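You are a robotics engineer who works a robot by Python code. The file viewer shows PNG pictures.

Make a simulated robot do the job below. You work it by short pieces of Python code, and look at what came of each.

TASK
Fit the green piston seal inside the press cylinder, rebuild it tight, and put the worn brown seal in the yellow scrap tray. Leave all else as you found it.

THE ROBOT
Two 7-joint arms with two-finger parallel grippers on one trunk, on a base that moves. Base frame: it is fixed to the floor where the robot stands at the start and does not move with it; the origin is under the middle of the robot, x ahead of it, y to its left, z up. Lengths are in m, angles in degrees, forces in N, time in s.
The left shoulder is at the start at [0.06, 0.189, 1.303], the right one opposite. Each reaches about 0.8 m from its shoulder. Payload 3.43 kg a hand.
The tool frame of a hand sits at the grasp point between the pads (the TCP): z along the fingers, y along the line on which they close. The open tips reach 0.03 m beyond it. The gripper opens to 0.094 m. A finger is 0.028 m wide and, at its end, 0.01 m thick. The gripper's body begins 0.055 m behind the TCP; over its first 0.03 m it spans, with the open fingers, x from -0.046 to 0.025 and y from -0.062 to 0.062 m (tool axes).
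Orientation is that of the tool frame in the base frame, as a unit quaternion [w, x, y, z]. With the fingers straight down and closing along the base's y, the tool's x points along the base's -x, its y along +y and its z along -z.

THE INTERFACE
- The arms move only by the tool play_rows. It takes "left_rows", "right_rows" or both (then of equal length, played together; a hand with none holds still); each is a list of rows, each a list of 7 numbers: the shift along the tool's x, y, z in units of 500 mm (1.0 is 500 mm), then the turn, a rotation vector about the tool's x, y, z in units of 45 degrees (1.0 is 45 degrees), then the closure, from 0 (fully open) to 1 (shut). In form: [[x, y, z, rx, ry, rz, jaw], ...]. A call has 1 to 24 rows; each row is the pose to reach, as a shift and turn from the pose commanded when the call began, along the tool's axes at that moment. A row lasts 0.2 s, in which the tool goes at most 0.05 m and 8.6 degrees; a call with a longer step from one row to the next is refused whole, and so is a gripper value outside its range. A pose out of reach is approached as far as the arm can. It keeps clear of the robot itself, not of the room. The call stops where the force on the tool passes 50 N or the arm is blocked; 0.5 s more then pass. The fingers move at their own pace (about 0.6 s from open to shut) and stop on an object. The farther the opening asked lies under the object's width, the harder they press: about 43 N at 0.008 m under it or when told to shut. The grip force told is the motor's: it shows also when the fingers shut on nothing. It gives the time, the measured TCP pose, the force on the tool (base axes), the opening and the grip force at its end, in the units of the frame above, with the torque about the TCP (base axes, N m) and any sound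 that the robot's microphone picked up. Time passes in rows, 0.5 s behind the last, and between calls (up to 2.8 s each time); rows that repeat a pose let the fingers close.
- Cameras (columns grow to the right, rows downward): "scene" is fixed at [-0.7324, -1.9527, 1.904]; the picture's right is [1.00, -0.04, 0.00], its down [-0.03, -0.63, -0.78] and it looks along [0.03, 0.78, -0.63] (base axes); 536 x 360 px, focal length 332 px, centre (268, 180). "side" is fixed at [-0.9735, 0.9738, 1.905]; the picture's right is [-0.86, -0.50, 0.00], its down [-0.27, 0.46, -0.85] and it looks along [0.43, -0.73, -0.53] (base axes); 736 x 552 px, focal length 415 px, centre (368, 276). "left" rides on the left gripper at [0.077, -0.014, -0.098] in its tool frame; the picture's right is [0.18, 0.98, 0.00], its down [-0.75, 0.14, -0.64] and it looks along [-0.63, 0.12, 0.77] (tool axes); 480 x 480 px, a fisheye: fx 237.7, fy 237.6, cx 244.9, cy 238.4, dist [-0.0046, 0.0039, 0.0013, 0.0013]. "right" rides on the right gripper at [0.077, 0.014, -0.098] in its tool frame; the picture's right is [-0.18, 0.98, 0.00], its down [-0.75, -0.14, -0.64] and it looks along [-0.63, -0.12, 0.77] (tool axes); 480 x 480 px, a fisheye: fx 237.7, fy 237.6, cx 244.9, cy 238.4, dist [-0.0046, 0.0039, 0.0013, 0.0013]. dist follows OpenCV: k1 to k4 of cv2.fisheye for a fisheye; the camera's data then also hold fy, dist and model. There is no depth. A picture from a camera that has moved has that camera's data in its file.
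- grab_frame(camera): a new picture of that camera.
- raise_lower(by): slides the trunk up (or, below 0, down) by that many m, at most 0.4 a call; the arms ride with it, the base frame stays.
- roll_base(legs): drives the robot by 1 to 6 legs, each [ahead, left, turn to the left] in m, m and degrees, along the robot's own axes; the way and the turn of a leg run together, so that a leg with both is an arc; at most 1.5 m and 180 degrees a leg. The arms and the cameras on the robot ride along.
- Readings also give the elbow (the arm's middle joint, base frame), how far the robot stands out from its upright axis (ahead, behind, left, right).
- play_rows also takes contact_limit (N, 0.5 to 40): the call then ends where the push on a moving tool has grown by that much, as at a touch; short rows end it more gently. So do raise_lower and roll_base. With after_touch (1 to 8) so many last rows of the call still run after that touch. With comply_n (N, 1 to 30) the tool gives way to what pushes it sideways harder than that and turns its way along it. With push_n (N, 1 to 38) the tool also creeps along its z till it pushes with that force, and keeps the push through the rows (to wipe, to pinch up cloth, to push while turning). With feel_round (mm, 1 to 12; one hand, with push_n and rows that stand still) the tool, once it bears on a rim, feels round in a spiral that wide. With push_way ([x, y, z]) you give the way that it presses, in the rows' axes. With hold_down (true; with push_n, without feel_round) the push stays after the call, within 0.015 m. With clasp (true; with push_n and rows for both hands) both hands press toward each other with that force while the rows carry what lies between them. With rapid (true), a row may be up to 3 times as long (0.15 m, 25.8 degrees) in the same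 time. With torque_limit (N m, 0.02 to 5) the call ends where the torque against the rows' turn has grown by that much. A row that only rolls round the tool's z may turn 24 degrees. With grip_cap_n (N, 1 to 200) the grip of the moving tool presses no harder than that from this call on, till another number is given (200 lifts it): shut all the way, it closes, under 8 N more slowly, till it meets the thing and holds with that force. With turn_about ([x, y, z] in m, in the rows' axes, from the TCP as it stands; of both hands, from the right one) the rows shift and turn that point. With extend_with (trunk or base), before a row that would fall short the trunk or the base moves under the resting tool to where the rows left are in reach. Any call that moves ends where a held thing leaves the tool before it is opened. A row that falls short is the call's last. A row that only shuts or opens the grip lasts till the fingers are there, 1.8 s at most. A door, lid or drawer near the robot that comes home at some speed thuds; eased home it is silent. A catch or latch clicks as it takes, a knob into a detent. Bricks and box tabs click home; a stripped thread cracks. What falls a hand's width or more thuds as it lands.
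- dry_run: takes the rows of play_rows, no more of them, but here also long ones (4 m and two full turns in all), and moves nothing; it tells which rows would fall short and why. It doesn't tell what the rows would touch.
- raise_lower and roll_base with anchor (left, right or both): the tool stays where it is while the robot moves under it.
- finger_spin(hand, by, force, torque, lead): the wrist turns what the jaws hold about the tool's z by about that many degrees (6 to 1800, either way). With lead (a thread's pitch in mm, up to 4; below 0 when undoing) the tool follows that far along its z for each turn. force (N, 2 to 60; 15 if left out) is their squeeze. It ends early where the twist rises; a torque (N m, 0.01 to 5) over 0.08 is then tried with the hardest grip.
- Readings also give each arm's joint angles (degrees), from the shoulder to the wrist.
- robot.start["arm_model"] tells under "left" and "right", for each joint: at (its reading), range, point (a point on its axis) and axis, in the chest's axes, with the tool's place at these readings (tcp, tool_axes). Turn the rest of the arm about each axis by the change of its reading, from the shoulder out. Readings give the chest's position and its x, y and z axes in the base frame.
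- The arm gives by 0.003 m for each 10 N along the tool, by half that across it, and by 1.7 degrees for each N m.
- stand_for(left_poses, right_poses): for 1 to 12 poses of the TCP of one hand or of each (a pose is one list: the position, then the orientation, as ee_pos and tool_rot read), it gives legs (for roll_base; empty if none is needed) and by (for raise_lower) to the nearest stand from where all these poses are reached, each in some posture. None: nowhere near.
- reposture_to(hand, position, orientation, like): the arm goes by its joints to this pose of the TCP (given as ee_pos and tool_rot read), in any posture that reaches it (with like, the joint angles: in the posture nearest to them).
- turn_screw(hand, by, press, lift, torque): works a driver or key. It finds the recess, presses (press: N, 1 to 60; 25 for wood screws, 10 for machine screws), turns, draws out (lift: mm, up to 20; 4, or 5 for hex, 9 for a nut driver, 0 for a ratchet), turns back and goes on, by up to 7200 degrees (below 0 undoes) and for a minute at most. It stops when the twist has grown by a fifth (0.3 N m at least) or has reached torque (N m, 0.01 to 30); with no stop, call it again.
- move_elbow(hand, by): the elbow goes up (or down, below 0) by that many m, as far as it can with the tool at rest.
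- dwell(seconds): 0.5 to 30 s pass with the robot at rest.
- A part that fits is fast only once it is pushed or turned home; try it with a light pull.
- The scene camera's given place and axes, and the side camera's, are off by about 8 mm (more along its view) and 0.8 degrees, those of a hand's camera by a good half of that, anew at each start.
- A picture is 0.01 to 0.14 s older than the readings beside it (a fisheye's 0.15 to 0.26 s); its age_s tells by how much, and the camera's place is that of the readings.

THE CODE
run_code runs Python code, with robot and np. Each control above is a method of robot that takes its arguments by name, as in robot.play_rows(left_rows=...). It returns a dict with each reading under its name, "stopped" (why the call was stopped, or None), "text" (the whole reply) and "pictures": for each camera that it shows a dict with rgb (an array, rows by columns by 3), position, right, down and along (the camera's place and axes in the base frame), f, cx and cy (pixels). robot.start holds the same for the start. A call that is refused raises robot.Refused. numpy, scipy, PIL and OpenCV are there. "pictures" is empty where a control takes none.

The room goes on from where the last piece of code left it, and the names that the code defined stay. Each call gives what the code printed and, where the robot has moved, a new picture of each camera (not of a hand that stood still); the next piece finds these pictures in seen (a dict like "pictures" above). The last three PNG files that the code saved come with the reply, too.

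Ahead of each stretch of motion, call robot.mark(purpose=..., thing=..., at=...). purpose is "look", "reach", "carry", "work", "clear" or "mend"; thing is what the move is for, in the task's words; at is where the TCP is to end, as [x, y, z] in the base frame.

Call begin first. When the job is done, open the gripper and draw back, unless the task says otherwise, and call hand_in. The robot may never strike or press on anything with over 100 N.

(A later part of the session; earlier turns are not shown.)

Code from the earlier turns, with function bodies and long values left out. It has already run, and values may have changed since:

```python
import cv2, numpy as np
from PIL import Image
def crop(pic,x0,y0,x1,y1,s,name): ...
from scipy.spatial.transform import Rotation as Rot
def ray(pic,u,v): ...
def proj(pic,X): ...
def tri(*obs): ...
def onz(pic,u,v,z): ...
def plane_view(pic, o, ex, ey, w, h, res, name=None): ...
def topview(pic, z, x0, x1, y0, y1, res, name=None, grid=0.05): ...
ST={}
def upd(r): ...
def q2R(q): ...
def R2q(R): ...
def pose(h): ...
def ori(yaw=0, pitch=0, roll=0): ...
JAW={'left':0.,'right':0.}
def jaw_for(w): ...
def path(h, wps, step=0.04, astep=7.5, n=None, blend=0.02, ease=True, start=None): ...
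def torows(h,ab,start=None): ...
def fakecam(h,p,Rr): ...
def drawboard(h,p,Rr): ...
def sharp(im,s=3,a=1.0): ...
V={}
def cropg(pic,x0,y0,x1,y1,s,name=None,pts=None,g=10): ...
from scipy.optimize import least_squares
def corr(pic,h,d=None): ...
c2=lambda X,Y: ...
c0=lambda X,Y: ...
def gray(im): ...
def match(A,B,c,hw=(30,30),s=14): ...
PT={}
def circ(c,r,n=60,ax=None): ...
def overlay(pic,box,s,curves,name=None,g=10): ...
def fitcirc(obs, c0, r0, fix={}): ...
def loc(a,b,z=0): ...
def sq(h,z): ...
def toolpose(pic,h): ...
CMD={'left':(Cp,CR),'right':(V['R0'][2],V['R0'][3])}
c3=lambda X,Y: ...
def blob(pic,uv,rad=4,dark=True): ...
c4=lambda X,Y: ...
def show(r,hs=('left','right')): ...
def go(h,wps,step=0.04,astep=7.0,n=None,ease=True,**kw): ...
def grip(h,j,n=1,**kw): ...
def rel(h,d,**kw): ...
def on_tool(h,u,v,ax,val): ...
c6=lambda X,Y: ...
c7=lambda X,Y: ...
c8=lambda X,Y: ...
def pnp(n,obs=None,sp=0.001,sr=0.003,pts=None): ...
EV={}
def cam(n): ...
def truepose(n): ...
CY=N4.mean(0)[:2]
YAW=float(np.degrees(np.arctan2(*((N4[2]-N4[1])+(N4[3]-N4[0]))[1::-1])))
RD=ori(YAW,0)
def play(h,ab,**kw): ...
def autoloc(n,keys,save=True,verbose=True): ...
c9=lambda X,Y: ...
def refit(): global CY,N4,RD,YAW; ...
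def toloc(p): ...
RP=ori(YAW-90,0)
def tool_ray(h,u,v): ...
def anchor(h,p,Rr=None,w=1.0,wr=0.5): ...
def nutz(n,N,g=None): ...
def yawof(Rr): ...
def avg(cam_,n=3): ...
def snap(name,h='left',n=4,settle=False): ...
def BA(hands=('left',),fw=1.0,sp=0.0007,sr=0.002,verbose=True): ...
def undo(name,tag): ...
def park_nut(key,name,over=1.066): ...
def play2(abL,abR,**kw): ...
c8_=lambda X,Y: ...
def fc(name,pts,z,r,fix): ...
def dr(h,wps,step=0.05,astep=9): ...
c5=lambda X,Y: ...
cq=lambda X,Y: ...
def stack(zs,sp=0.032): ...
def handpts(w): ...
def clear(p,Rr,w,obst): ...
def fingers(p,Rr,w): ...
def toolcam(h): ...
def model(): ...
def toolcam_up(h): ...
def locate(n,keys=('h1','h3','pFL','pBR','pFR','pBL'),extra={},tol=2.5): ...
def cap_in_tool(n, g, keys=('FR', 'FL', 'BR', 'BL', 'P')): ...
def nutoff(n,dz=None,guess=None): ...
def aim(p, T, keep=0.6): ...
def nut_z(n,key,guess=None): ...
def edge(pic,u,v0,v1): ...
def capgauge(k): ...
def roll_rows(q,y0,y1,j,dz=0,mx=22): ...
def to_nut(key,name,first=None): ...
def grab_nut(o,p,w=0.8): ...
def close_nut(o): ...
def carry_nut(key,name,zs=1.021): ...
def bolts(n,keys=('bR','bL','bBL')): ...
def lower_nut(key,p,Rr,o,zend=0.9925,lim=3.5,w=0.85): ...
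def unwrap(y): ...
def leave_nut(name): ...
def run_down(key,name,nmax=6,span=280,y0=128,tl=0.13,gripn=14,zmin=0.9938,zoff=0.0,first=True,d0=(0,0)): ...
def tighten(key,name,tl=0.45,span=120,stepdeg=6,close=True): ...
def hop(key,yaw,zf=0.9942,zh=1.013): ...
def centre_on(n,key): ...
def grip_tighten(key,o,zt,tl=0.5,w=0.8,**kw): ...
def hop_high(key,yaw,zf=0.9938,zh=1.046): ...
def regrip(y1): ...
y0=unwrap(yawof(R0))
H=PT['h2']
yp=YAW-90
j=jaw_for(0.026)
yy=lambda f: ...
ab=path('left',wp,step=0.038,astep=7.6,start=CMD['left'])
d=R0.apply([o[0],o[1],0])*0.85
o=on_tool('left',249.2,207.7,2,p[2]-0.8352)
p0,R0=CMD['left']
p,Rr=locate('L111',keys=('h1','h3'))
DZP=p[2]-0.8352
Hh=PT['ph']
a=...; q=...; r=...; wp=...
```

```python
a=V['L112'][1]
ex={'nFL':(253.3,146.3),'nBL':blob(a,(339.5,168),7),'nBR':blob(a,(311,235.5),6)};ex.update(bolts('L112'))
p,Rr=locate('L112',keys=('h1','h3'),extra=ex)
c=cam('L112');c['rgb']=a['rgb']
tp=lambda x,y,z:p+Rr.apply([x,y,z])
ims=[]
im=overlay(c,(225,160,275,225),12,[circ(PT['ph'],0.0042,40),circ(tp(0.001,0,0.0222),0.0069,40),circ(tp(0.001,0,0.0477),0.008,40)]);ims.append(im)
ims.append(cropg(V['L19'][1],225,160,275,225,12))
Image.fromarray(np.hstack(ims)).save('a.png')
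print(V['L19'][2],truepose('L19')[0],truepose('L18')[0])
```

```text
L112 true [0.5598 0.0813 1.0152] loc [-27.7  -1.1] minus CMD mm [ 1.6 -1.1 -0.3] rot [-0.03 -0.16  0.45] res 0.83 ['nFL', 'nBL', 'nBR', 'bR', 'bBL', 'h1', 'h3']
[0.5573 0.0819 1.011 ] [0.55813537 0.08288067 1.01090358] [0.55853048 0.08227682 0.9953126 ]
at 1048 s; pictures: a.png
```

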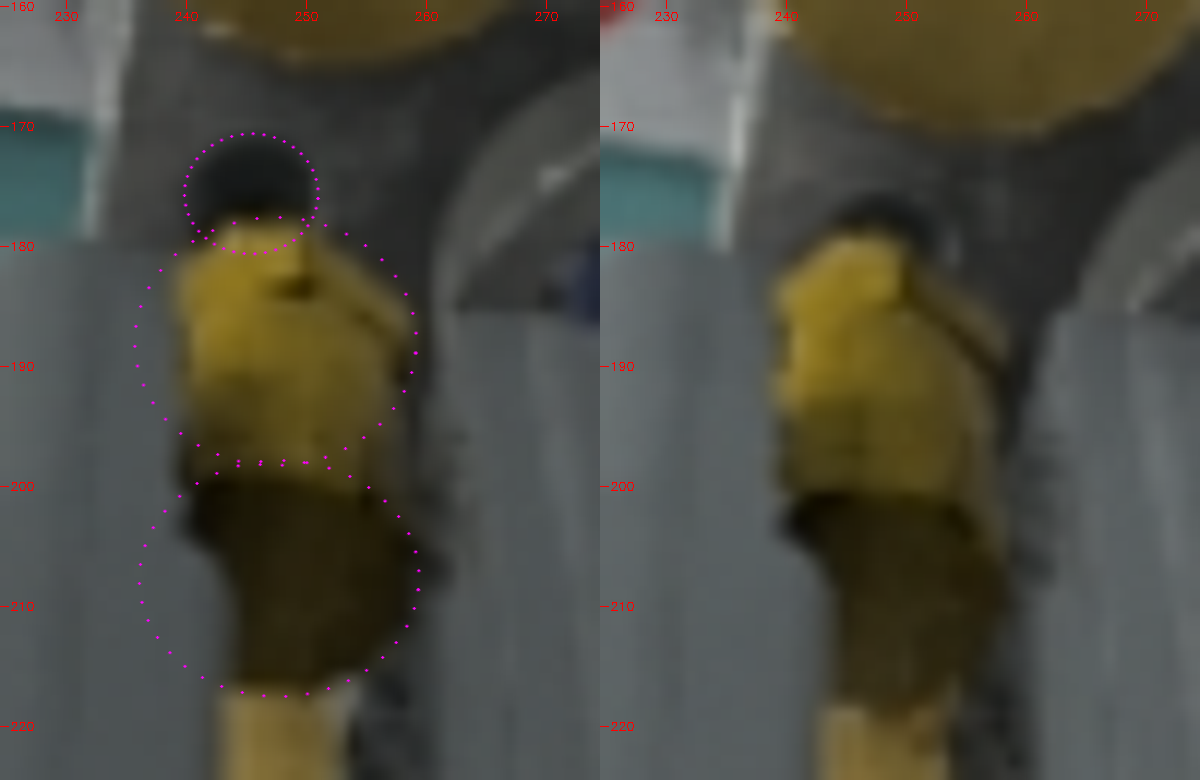

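```python
tip=tp(0.0008,0,0.057);print(tip,PT['ph'],Rr.apply([0,0,1]))
d=(PT['ph']-tip)[:2]*0.9;print(d*1000)
p0,R0=CMD['left']
R1=Rot.from_rotvec([0,0.004,0])*R0   # take out most of the lean
d2=d-(R1.apply([0,0,0.057])-R0.apply([0,0,0.057]))[:2]
print(R1.apply([0,0,1]),d2*1000)
ab=[(p0+[d2[0],d2[1],-0.003],R1,1.0)]+[(p0+[d2[0],d2[1],-0.003-0.002*i],R1,1.0) for i in range(1,9)]
r=play('left',ab,contact_limit=5);show(r,('left',))
a=snap('L113',settle=True);print(ST['left_wrist_force'],CMD['left'][0])
def loc_plug(n):
    a=V[n][1];EV.pop(n,None);c=cam(n)
    ex={'nBL':blob(a,proj(c,PT['nBL']),7),'nBR':blob(a,proj(c,PT['nBR']),6)};ex.update(bolts(n,('bR','bBL')))
    return locate(n,keys=('h1','h3'),extra=ex)
p,Rr=loc_plug('L113')
Image.fromarray(np.hstack([cropg(x,225,160,275,225,12) for x in(a,V['L18'][1])])).save('a.png')
```

```text
[0.56005955 0.08210875 0.95820624] [0.55871256 0.08248637 0.94736733] [ 2.70899397e-03 -5.57565015e-04 -9.99996175e-01]
[-1.2122851   0.33985516]
[-3.99998933e-03 -4.33680869e-19 -9.99992000e-01] [-0.98428571  0.33985516]
left pos [0.5578 0.0821 1.0056] z [ 0.005 -0.003 -1.   ] yaw -96.6 F [0.2, -1.4, -0.4] T [-0.07, -0.03, -0.03] w 0.0128 ff 31.7 q [-17.0, 31.1, 40.7, 89.8, 0.6, 17.8, -80.3]
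  t 1049.8 | stopped in row 7 (left hand): the force on the tool changed by as much as was asked; the commanded pose now lies on the row's line, as far along as the tool got
[-0.9, -1.0, 0.6] [0.55722828 0.08282622 1.0056    ]
L113 true [0.5588 0.0817 1.0033] loc [-28.7  -0.9] minus CMD mm [ 1.6 -1.1 -2.3] rot [ 0.01 -0.36  0.43] res 0.79 ['nBL', 'nBR', 'bR', 'bBL', 'h1', 'h3']
at 1050 s; pictures: scene, left, side, a.png
```

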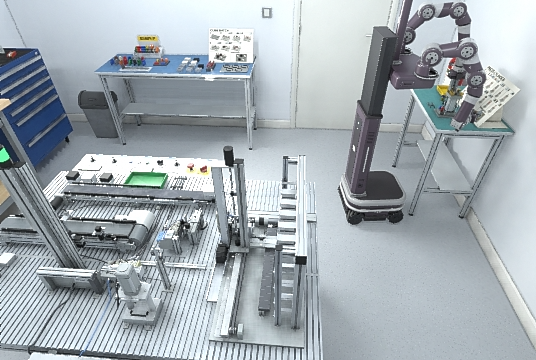

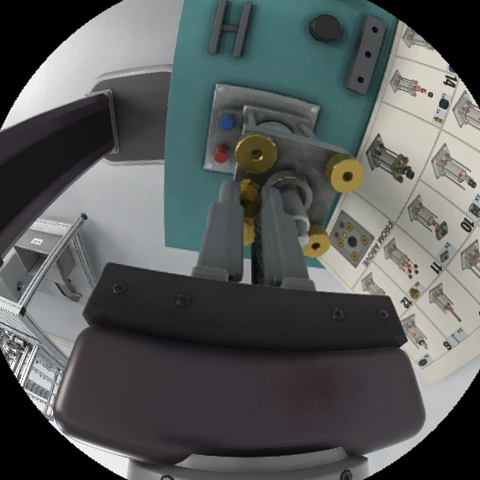

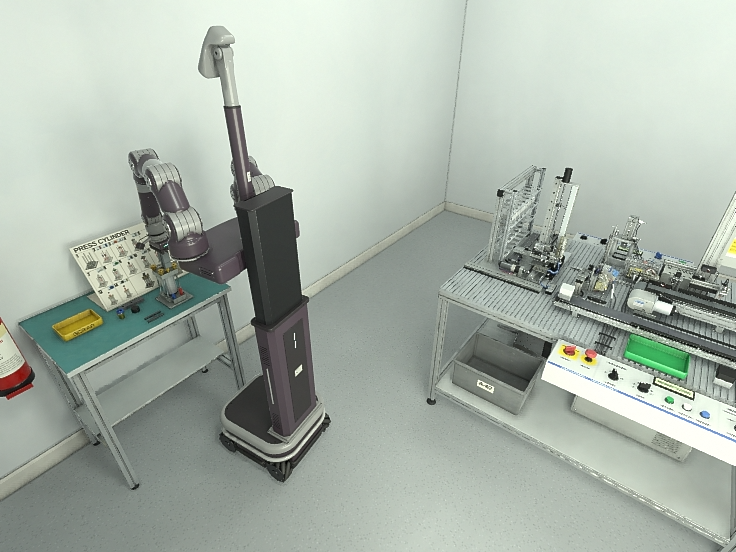

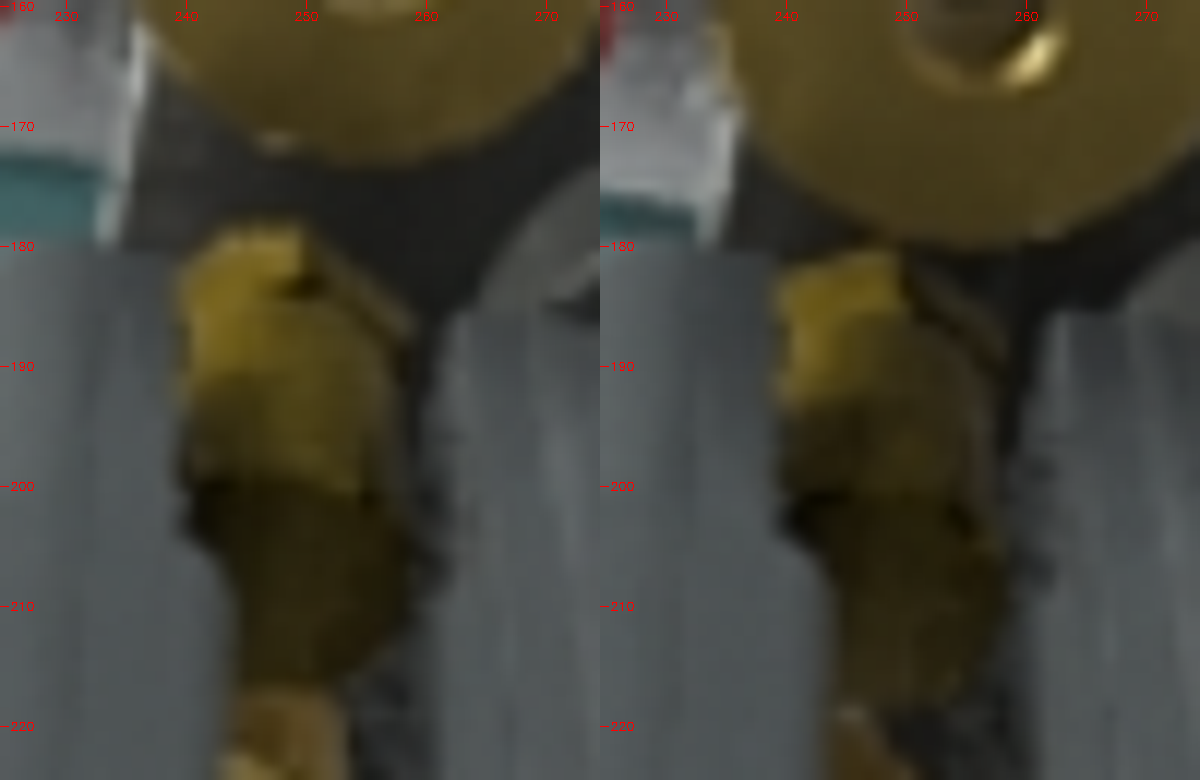

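```python
robot.mark(purpose='work',thing='yellow plug',at=[0.5587,0.0825,0.995])
p0,R0=CMD['left']
ab=[(p0+[-0.0006,0.0001,0.0],R0,1.0)]+[(p0+[-0.0006,0.0001,-0.0015*i],R0,1.0) for i in range(1,12)]
r=play('left',ab,contact_limit=16);show(r,('left',))
a=snap('L114',settle=True);print(ST['left_wrist_force'],CMD['left'][0])
p,Rr=loc_plug('L114')
Image.fromarray(np.hstack([cropg(x,225,160,275,225,12) for x in(a,V['L18'][1])])).save('a.png')
```

```text
left pos [0.5579 0.0806 0.9958] z [ 0.003  0.003 -1.   ] yaw -96.8 F [0.7, -1.1, 1.9] T [-0.01, -0.04, 0.03] w 0.0128 ff 31.8 q [-17.3, 32.8, 40.9, 88.6, -0.1, 17.5, -79.5]
  t 1053.3 | heard: snap ; stopped in row 12 (left hand): the force on the tool changed by as much as was asked; the commanded pose now lies on the row's line, as far along as the tool got
[1.5, -4.4, 1.8] [0.55662828 0.08292622 0.995775  ]
L114 true [0.5589 0.0809 0.9946] loc [-28.6  -1.7] minus CMD mm [ 2.2 -2.  -1.1] rot [ 0.02 -0.29  0.38] res 0.37 ['nBL', 'nBR', 'bBL', 'h1', 'h3']
at 1054 s; pictures: scene, right, left, side, a.png
```

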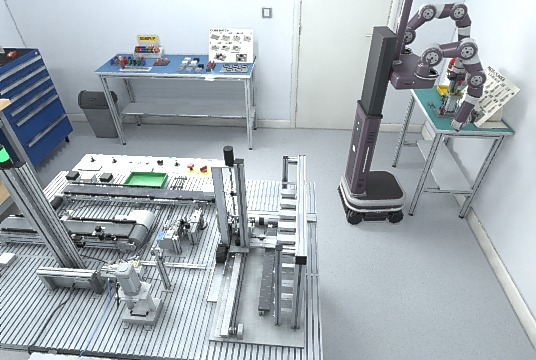

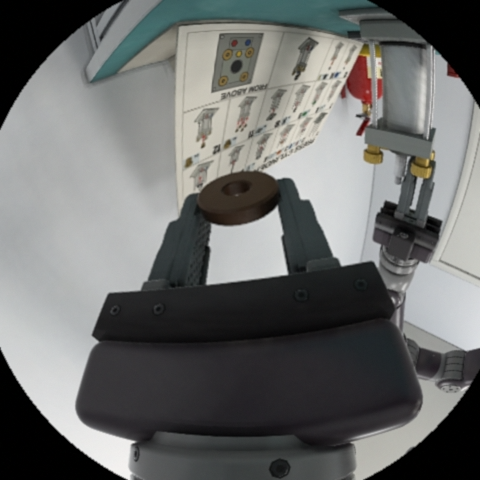

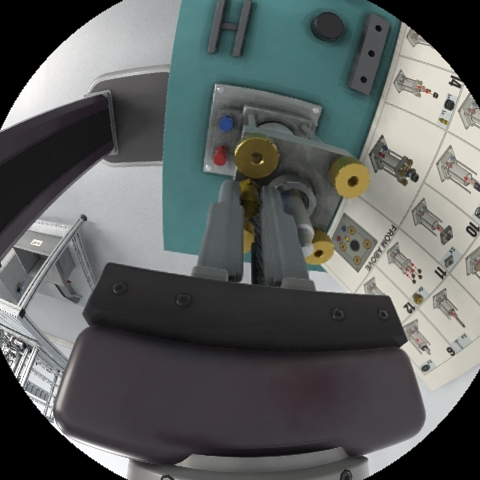

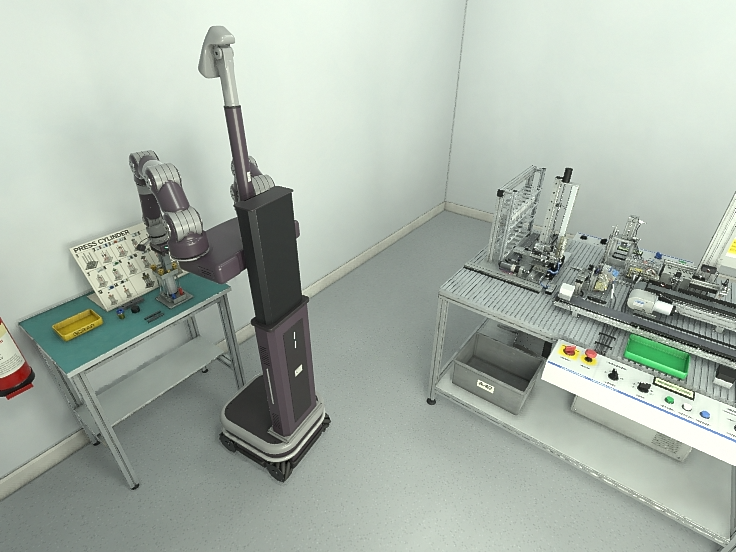

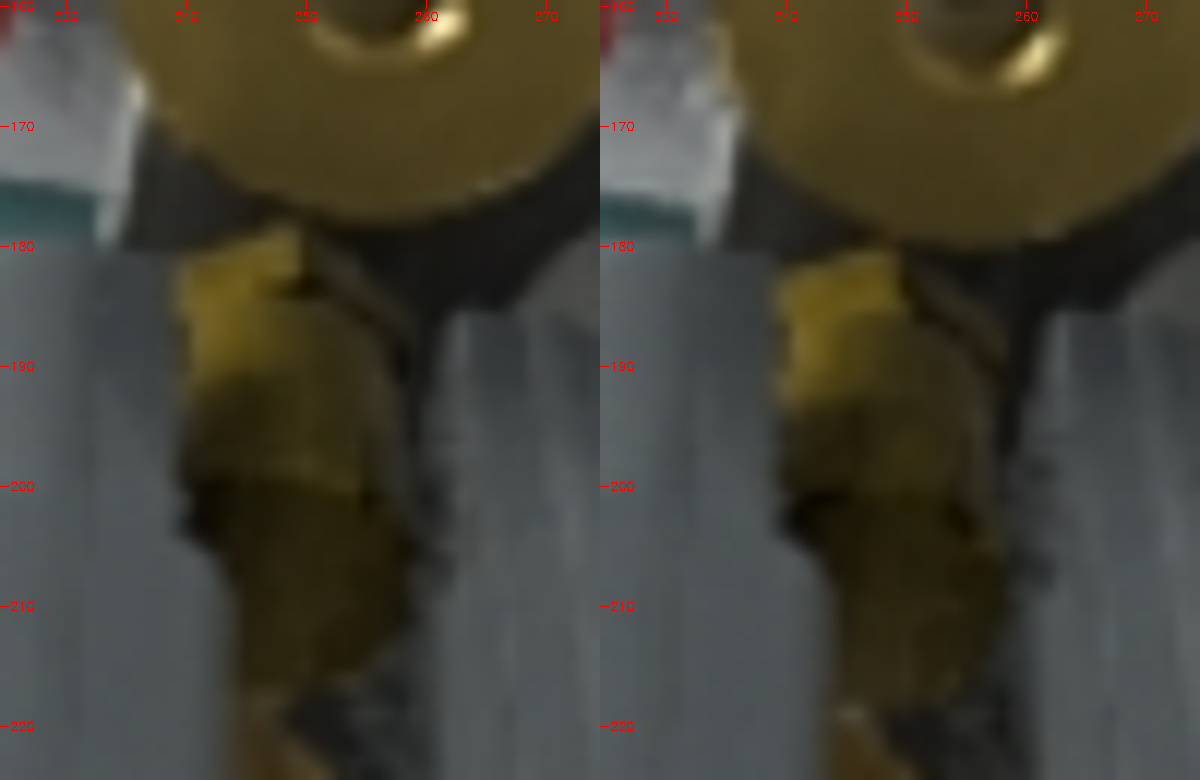

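```python
p0,R0=CMD['left']
ab=[(p0+[0.0002,-0.0005,0.0005*i],R0,1.0) for i in (1,2,3,4)]+[(p0+[0.0002,-0.0005,0.002],R0,1.0)]
r=play('left',ab);show(r,('left',))
a=snap('L115');p,Rr=loc_plug('L115')
Image.fromarray(np.hstack([cropg(x,225,160,275,225,12) for x in(a,V['L114'][1])])).save('a.png')
```

```text
left pos [0.5579 0.0807 0.9958] z [-0.    -0.003 -1.   ] yaw -96.6 F [1.2, -4.6, -6.3] T [-0.08, -0.07, 0.01] w 0.0128 ff 31.7 q [-17.1, 32.6, 41.0, 88.9, 0.5, 17.3, -80.2]
  t 1054.9 | 
L115 true [0.559  0.0808 0.9944] loc [-28.4  -1.7] minus CMD mm [ 2.2 -1.6 -3.4] rot [ 0.01 -0.23  0.42] res 0.95 ['nBL', 'nBR', 'bR', 'bBL', 'h1', 'h3']
at 1055 s; pictures: scene, side, a.png
```

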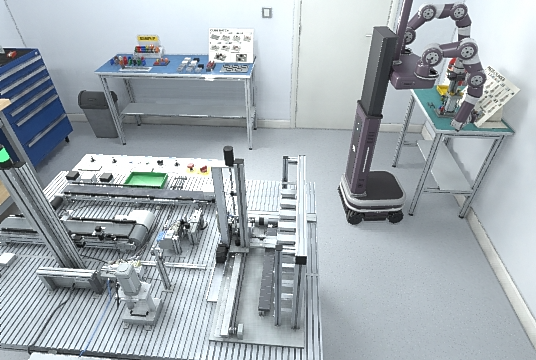

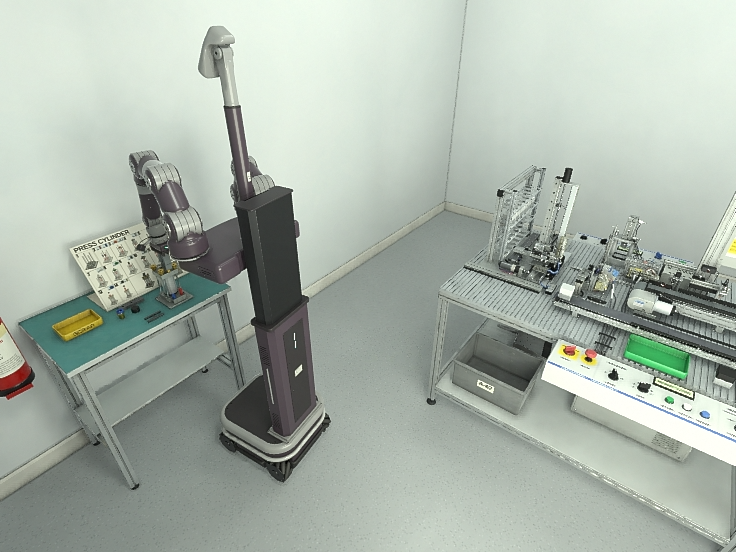

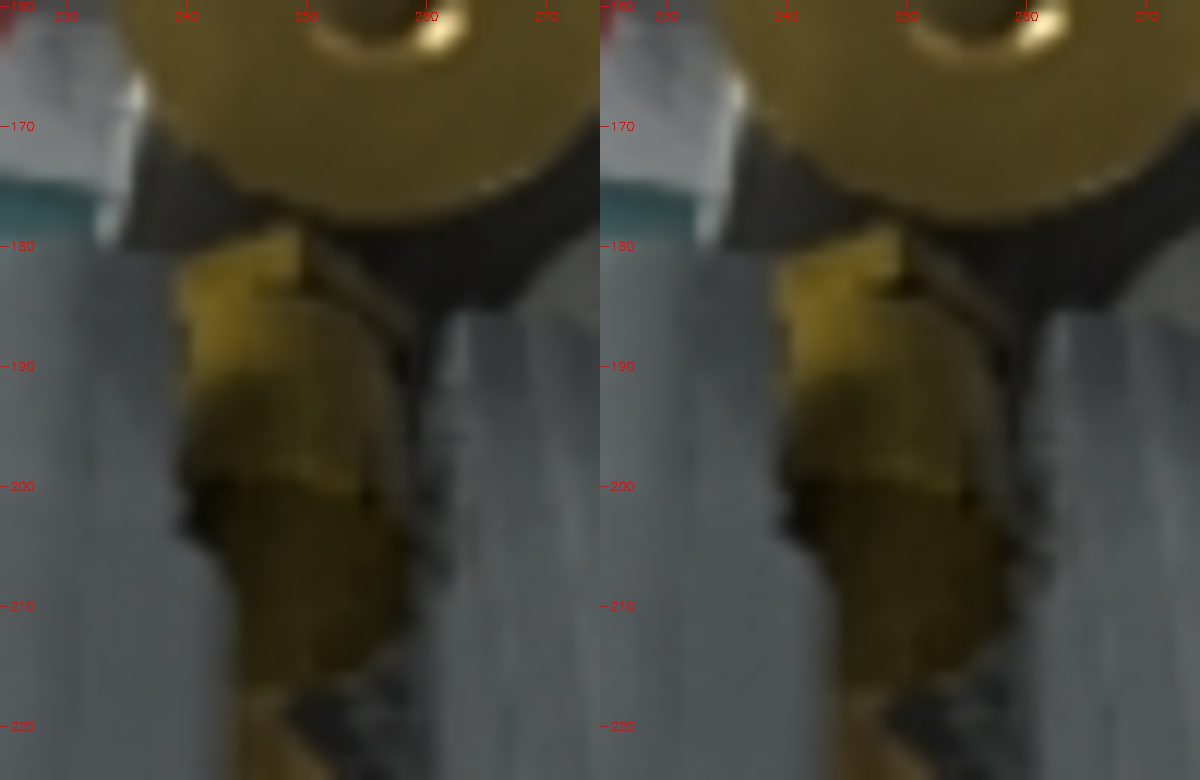

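```python
p0,R0=CMD['left']
robot.mark(purpose='clear',thing='yellow plug',at=[p0[0],p0[1],1.04])
q=p0+[0.0,-0.0004,-0.0015];j0=jaw_for(0.0172)
r=play('left',[(q,R0,j0)]);show(r,('left',))
B=np.array([0.644,0.290]);j=jaw_for(0.042);y0=yawof(R0);yy=lambda f:ori(y0+f*(YAW-y0))
robot.mark(purpose='reach',thing='brass bush with the blue ring',at=[B[0],B[1],0.8534])
wp=[(q+[-0.0006,0,0.022],yy(0),j0),(q+[-0.003,0.003,0.05],yy(0.03),j0),([0.58,0.15,1.05],yy(0.35),j),([0.63,0.26,0.99],yy(0.75),j),([B[0],B[1],0.925],RD,j),([B[0],B[1],0.876],RD,j)]
ab=path('left',wp,step=0.038,astep=7.8,start=CMD['left'])
r=play('left',ab);show(r,('left',))
a=snap('L116',settle=True)
p,Rr=locate('L116',keys=('h3',),extra=bolts('L116',('bL','bBL')))
Image.fromarray(np.hstack([cropg(x,205,150,295,250,8) for x in(a,V['L15'][1])])).save('a.png')
```

```text
left pos [0.5588 0.0808 0.9964] z [ 0.003 -0.003 -1.   ] yaw -96.6 F [-1.9, 0.3, 2.4] T [-0.01, -0.06, 0.0] w 0.0177 ff 0.0 q [-17.2, 32.6, 40.8, 88.8, 0.2, 17.5, -79.8]
  t 1055.7 | 
left pos [0.6446 0.29   0.8761] z [ 0.006 -0.006 -1.   ] yaw -7.1 F [-1.4, 0.0, 0.2] T [-0.01, 0.0, 0.0] w 0.0423 ff 0.0 q [13.2, 66.7, 30.2, 58.3, 1.0, 24.6, -21.3]
  t 1059.7 | 
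L116 true [0.6417 0.2942 0.8792] loc [ 27.  220.3] minus CMD mm [-2.3  4.2  3.2] rot [-0.61 -0.03  0.45] res 2.59 ['bL', 'bBL', 'h3']
at 1060 s; pictures: scene, right, left, side, a.png
```

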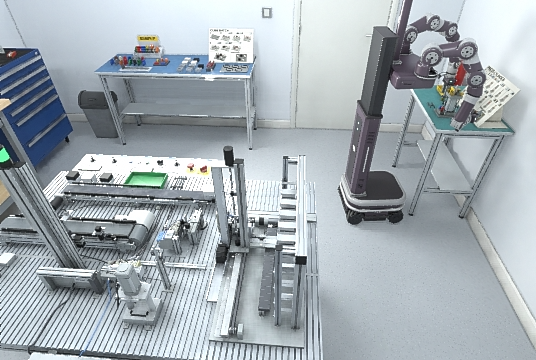

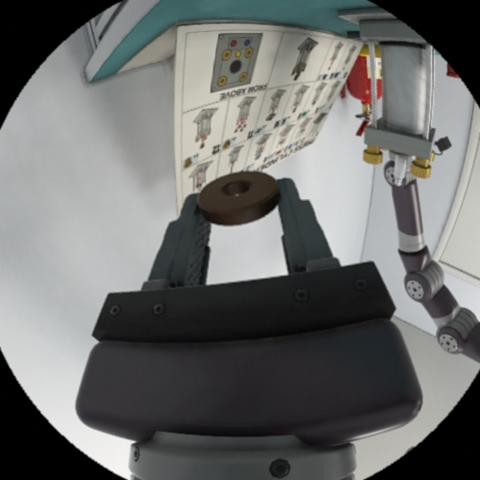

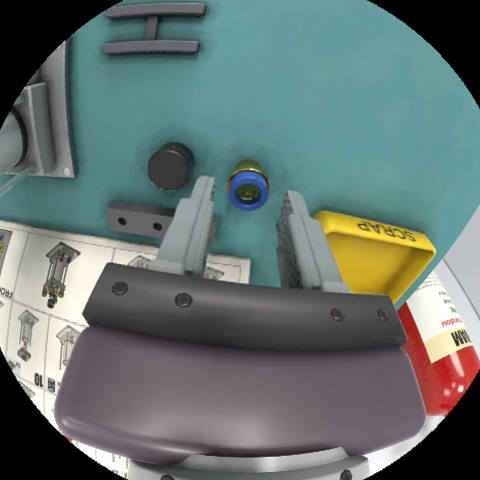

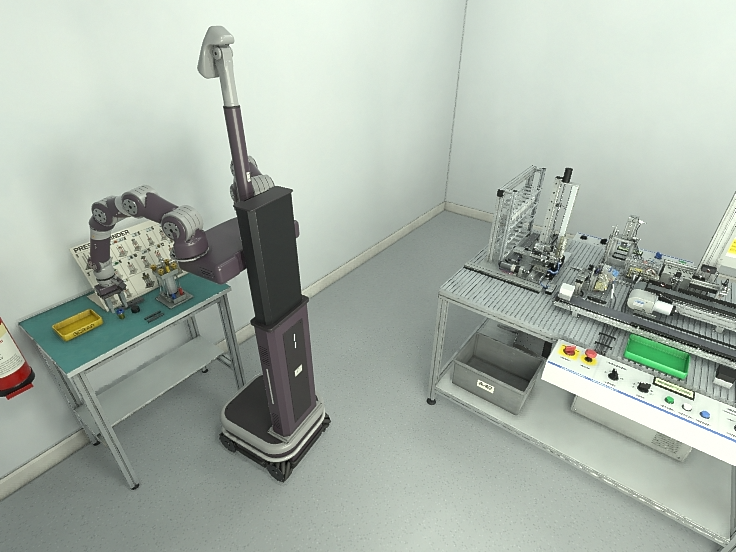

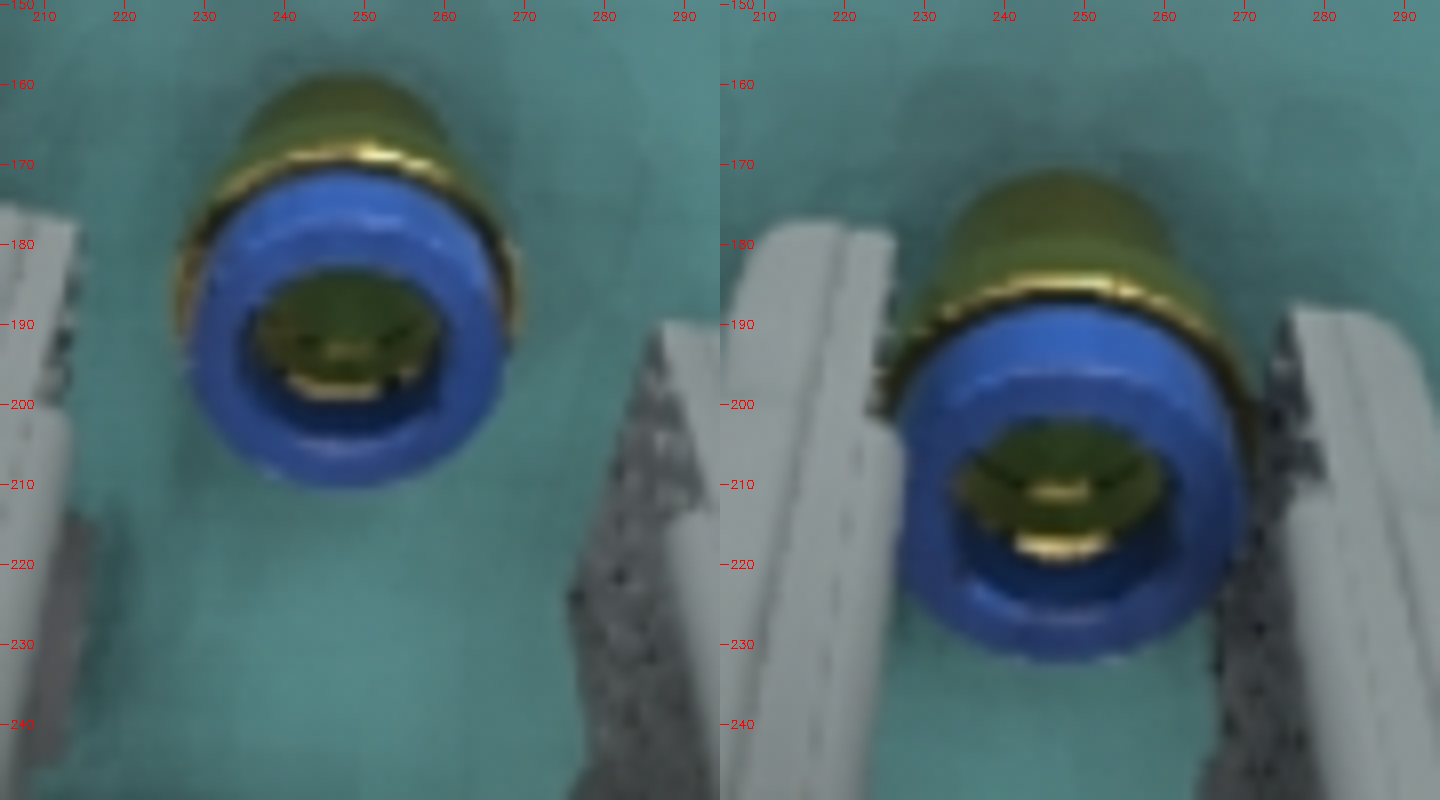

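```python
def ringfit(n,pts,dz,r0=0.0127):
    # circle fit in the tool frame at depth dz
    P=np.array([on_tool('left',u,v,2,dz)[:2] for u,v in pts])
    s=least_squares(lambda x:np.linalg.norm(P-x[:2],axis=1)-x[2],[0,0,r0],x_scale=0.001)
    return s.x*1000,np.abs(s.fun).max()*1000
def edgepts(pic,c,r0,r1,angs,chan):
    im=pic['rgb'].astype(float);g=chan(im);out=[]
    from scipy.ndimage import map_coordinates
    for t in np.radians(angs):
        rr=np.arange(r0,r1,0.1);u=c[0]+rr*np.cos(t);v=c[1]+rr*np.sin(t)*0.88
        y=map_coordinates(g,[v,u],order=1);d=-np.gradient(np.convolve(y,np.ones(7)/7,'same'))[5:-5];i=int(d.argmax())+5
        out.append((u[i],v[i]))
    return out
blue=lambda im:im[...,2]-im[...,1]
e1=edgepts(V['L116'][1],(247.8,193.8),14,25,np.arange(10,171,16),blue)
e0=edgepts(V['L15'][1],(247.6,214),16,27,np.arange(35,146,14),blue)
for dz in(0.037,0.039,0.041): print(dz,ringfit('L116',e1,dz))
for dz in(0.014,0.016,0.018): print(dz,ringfit('L15',e0,dz))
print(pose('left')[0],V['L15'][2])
```

```text
0.037 (array([ 2.08806374,  0.04758651, 12.6086997 ]), np.float64(0.2469286692175724))
0.039 (array([ 1.00705893,  0.27134551, 12.79663838]), np.float64(0.25060983519216257))
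0.041 (array([-0.07394249,  0.4951051 , 12.98457912]), np.float64(0.2542898328657828))
0.014 (array([ 1.53272476, -0.63174159, 12.5595642 ]), np.float64(0.2591655291919355))
0.016 (array([ 0.21810811, -0.37391203, 12.78550649]), np.float64(0.2638260254152671))
0.018 (array([-1.09653149, -0.11608223, 13.01143191]), np.float64(0.2684905172060138))
[0.6445 0.29   0.876 ] [0.6445 0.2897 0.8534]
at 1060 s; pictures: none, as the robot has not moved
```

```python
anchor('left',CMD['left'][0],pose('left')[1],w=0,wr=0.6)
p0,R0=CMD['left'];d=RD.apply([0.0008,0.0005,0])*0.7
dt=(R0.apply([0,0,0.026])-RD.apply([0,0,0.026]))*[1,1,0]
r=go('left',[(p0+d*[1,1,0]+dt+[0,0,-0.0228],RD)],n=3,ease=False)
a=snap('L117',settle=True)
e1=edgepts(a,(247.6,213),16,27,np.arange(10,171,16),blue)
for dz in(0.014,0.016,0.018): print(dz,ringfit('L117',e1,dz))
Image.fromarray(np.hstack([cropg(x,205,150,295,250,8) for x in(a,V['L15'][1])])).save('a.png')
```

```text
left pos [0.6436 0.2906 0.8526] z [ 0.002  0.002 -1.   ] yaw -7.1 F [0.6, -0.4, -0.1] T [0.0, -0.02, 0.02] w 0.0423 ff 0.1 q [12.9, 71.3, 29.2, 55.0, -0.2, 24.2, -20.0]
  t 1061.2 | 
0.014 (array([ 1.27203879, -0.177517  , 12.41240257]), np.float64(0.3454198351896479))
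0.016 (array([-0.04727561,  0.08848286, 12.63569172]), np.float64(0.3516340260406141))
0.018 (array([-1.36659249,  0.35448317, 12.85897934]), np.float64(0.3578473273716555))
at 1062 s; pictures: scene, left, side, a.png
```

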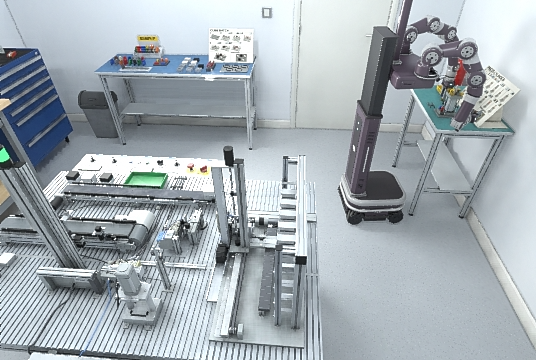

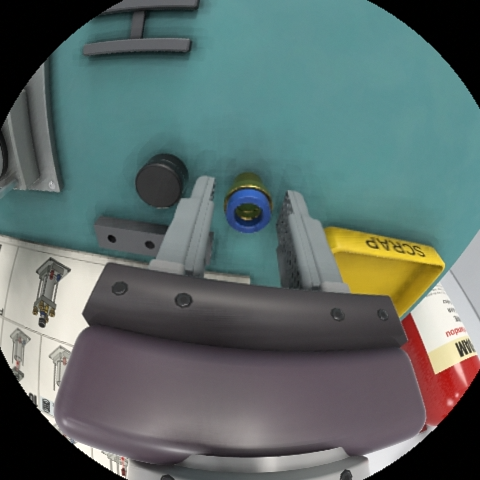

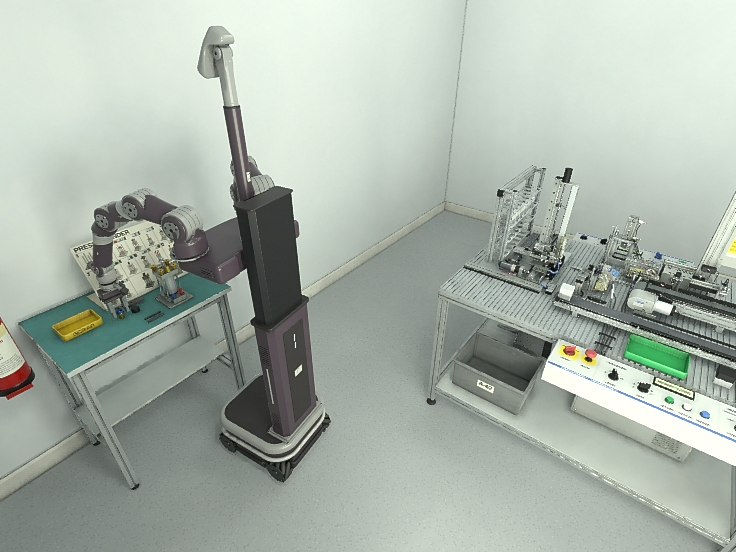

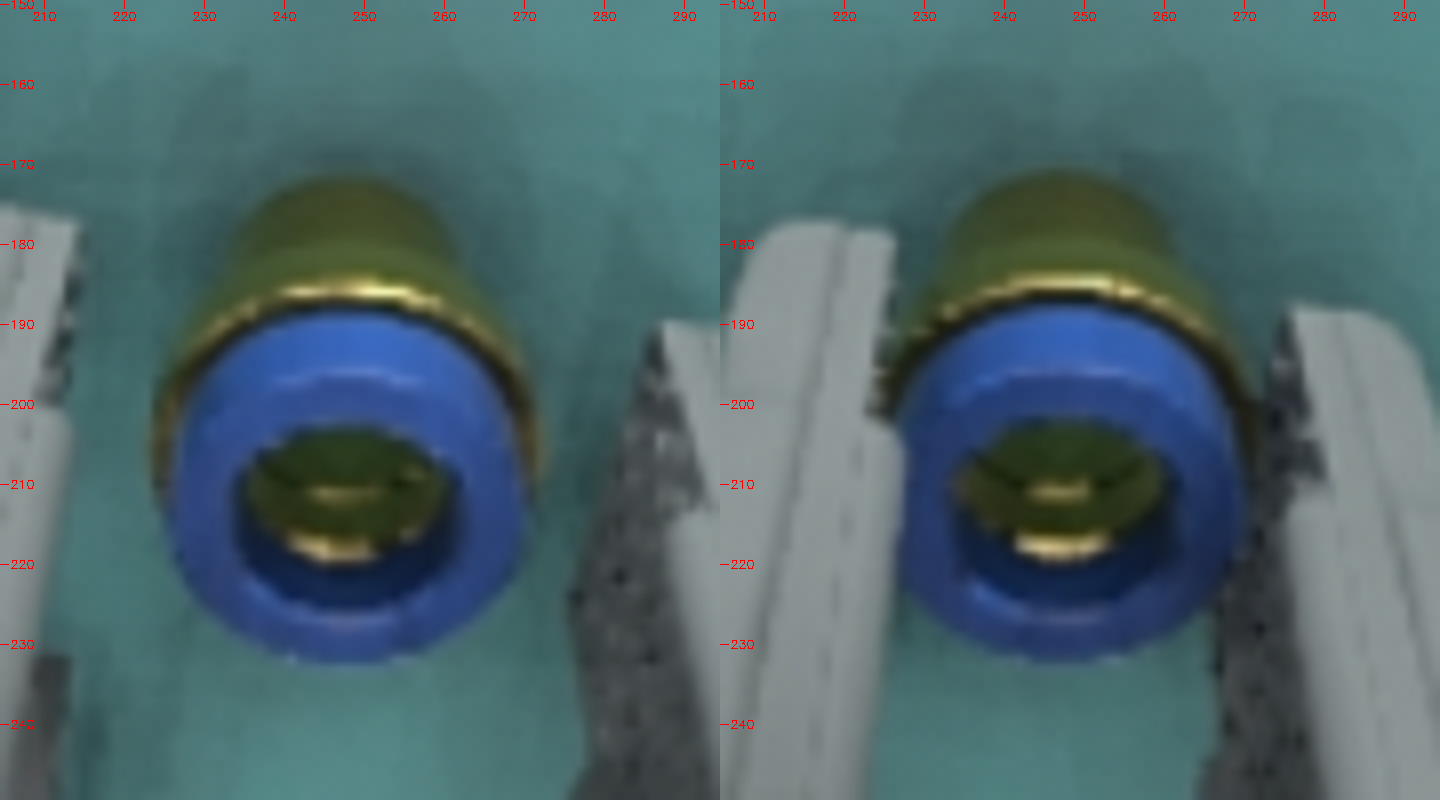

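```python
p0,R0=CMD['left'];q=p0+[0.0001,0.0002,0.0005]
r=play('left',[(q,R0,jaw_for(0.034)),(q,R0,1.0)],grip_cap_n=25);show(r,('left',))
a=snap('L118')
robot.mark(purpose='carry',thing='brass bush with the blue ring',at=[CY[0],CY[1],0.993])
if 0.027<ST['left_gripper_width']<0.030:
    wp=[(q+[0,0,0.04],RD),([0.638,0.268,0.98],RD),([0.62,0.2,1.065],RD),([0.598,0.12,1.086],RD),([CY[0],CY[1]+0.002,1.082],RD),([CY[0],CY[1],1.072],RD)]
    r=go('left',wp,step=0.03)
    a=snap('L119',settle=True);b=snap('R48','right')
    c=cam('L119')
    for k in('h1','h3','bR','bL','nFL','nBR','nFR','nBL'): print(k,np.round(proj(c,PT[k]),1))
    cropg(b,370,160,430,230,12,'b.png')
cropg(a,130,60,370,300,4,'a.png');
```

```text
left pos [0.6435 0.2904 0.8526] z [ 0.002  0.002 -1.   ] yaw -7.1 F [0.1, -0.7, 0.6] T [-0.01, 0.03, -0.02] w 0.0284 ff 25.7 q [12.9, 71.4, 29.1, 54.9, -0.3, 24.4, -19.9]
  t 1063.0 | 
left pos [0.5885 0.0756 1.0698] z [ 0.002  0.002 -1.   ] yaw -7.1 F [0.5, -0.1, -1.4] T [-0.02, 0.01, 0.05] w 0.0284 ff 25.5 q [-16.7, 26.8, 34.5, 88.3, -0.4, 30.4, 9.8]
  t 1066.7 | 
h1 [300.7 187.5]
h3 [337.5 195.7]
bR [220.7  72.6]
bL [291.5  85.5]
nFL [291.3 133.9]
nBR [211.3 183.8]
nFR [220.  120.4]
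nBL [274.3 193.9]
at 1067 s; pictures: scene, right, left, side, b.png, a.png
```

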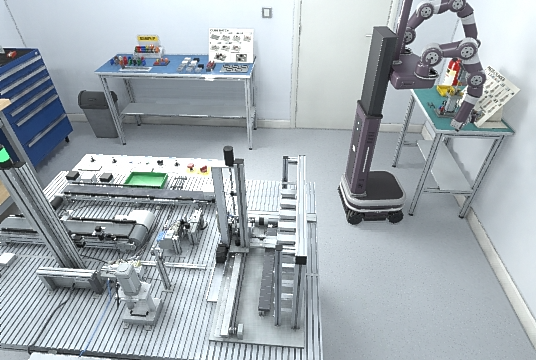

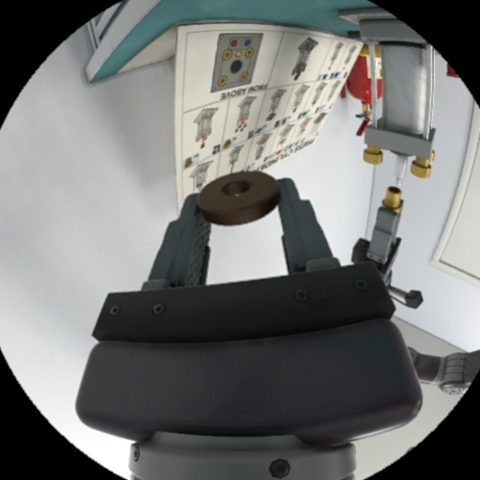

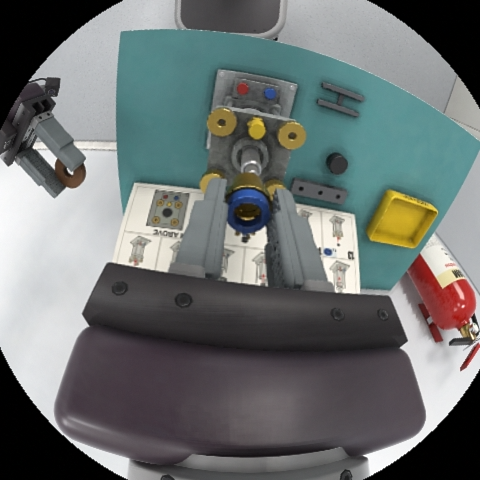

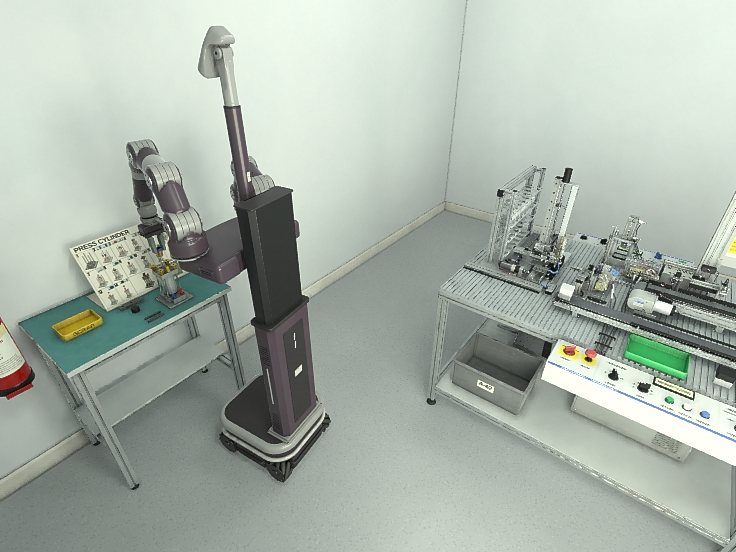

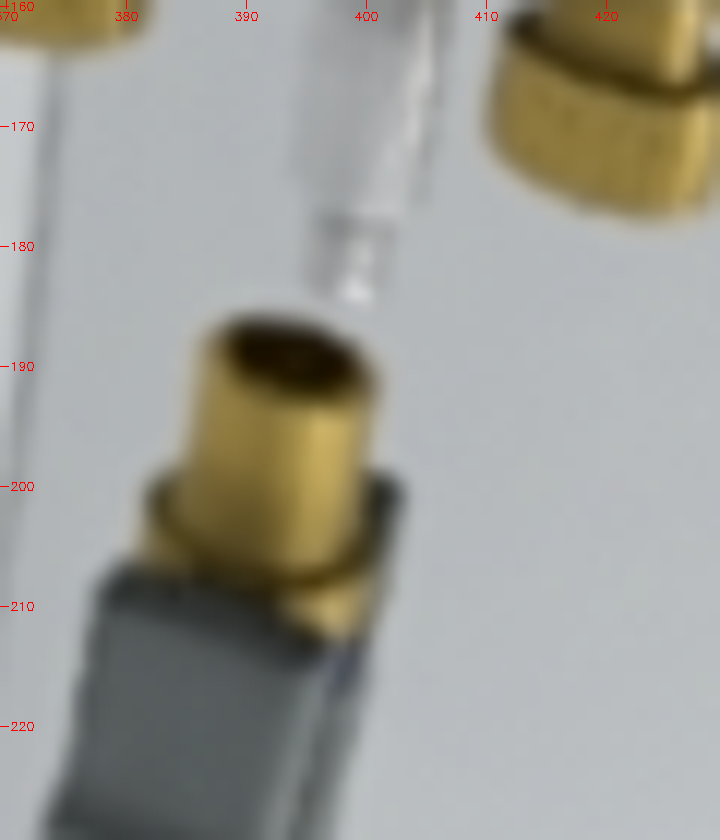

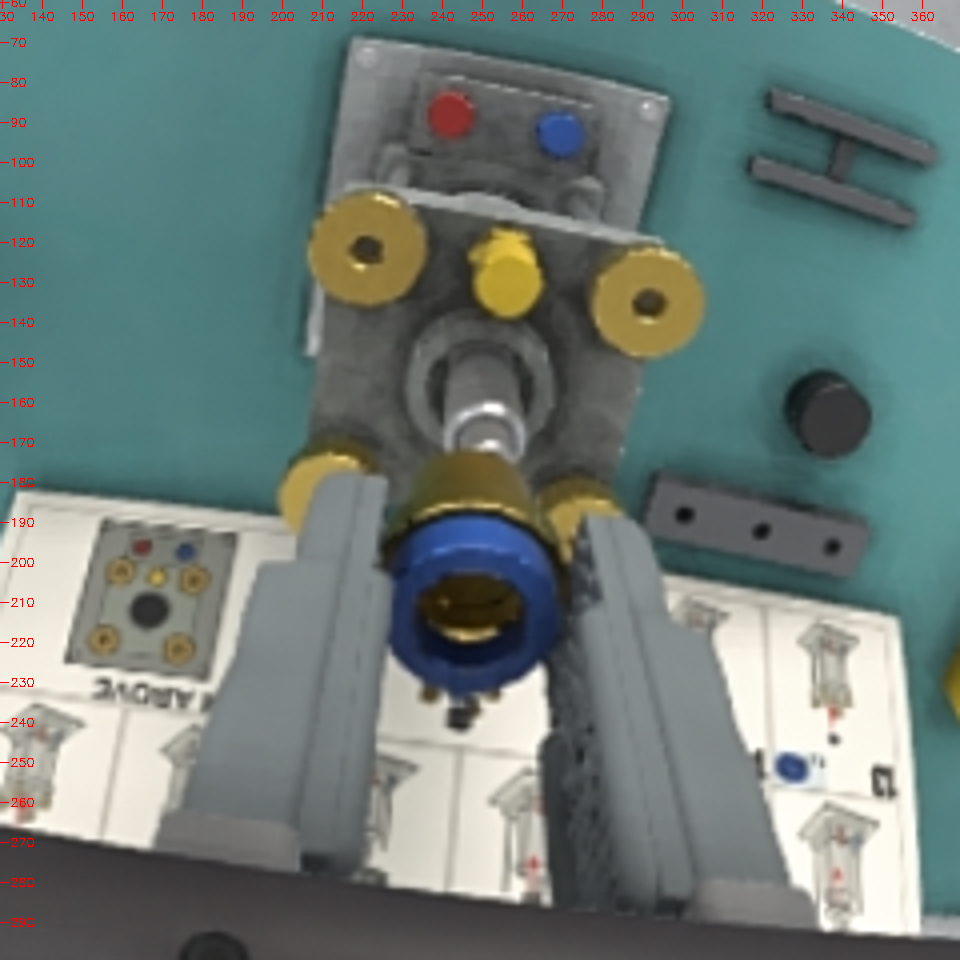

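```python
def loc_top(n,verbose=True):
    a=V[n][1];EV.pop(n,None);c=cam(n);ex={}
    for k in('nFL','nFR'):
        g=proj(c,PT[k]);g=blob(a,g,7);ex[k]=g
    ex.update(bolts(n,('bR','bL')))
    return locate(n,keys=('h1','h2','h3'),extra=ex)
p,Rr=loc_top('L119')
c=cam('L119');c['rgb']=V['L119'][1]['rgb'];tp=lambda x,y,z:p+Rr.apply([x,y,z])
im=overlay(c,(215,130,285,240),9,[circ(loc(0,0,0.9597),0.017,80),circ(loc(0,0,0.9915),0.008,50),circ(loc(0,0,1.0045),0.005,40),circ(tp(0,0,0.056),0.0115,60),circ(tp(0,0,0.016),0.0127,60)])
c=cam('R48');c['rgb']=V['R48'][1]['rgb']
im2=overlay(c,(375,165,425,220),18,[circ(loc(0,0,0.9915),0.008,50),circ(loc(0,0,1.0045),0.005,40),circ(tp(0,0,0.056),0.0115,60)])
Image.fromarray(np.hstack([im,im2])).save('a.png')
print('bush bottom',tp(0,0,0.056),CY,Rr.apply([0,0,1]))
```

```text
L119 true [0.5895 0.076  1.0685] loc [ 2.4 -2.7] minus CMD mm [ 2.  -3.  -3.5] rot [0.12 0.   0.13] res 0.63 ['nFL', 'nFR', 'bR', 'bL', 'h1', 'h2', 'h3']
bush bottom [0.58944887 0.0761167  1.01247546] [0.58741243 0.07898927] [-7.81810133e-05  2.03335462e-03 -9.99997930e-01]
at 1067 s; pictures: a.png
```

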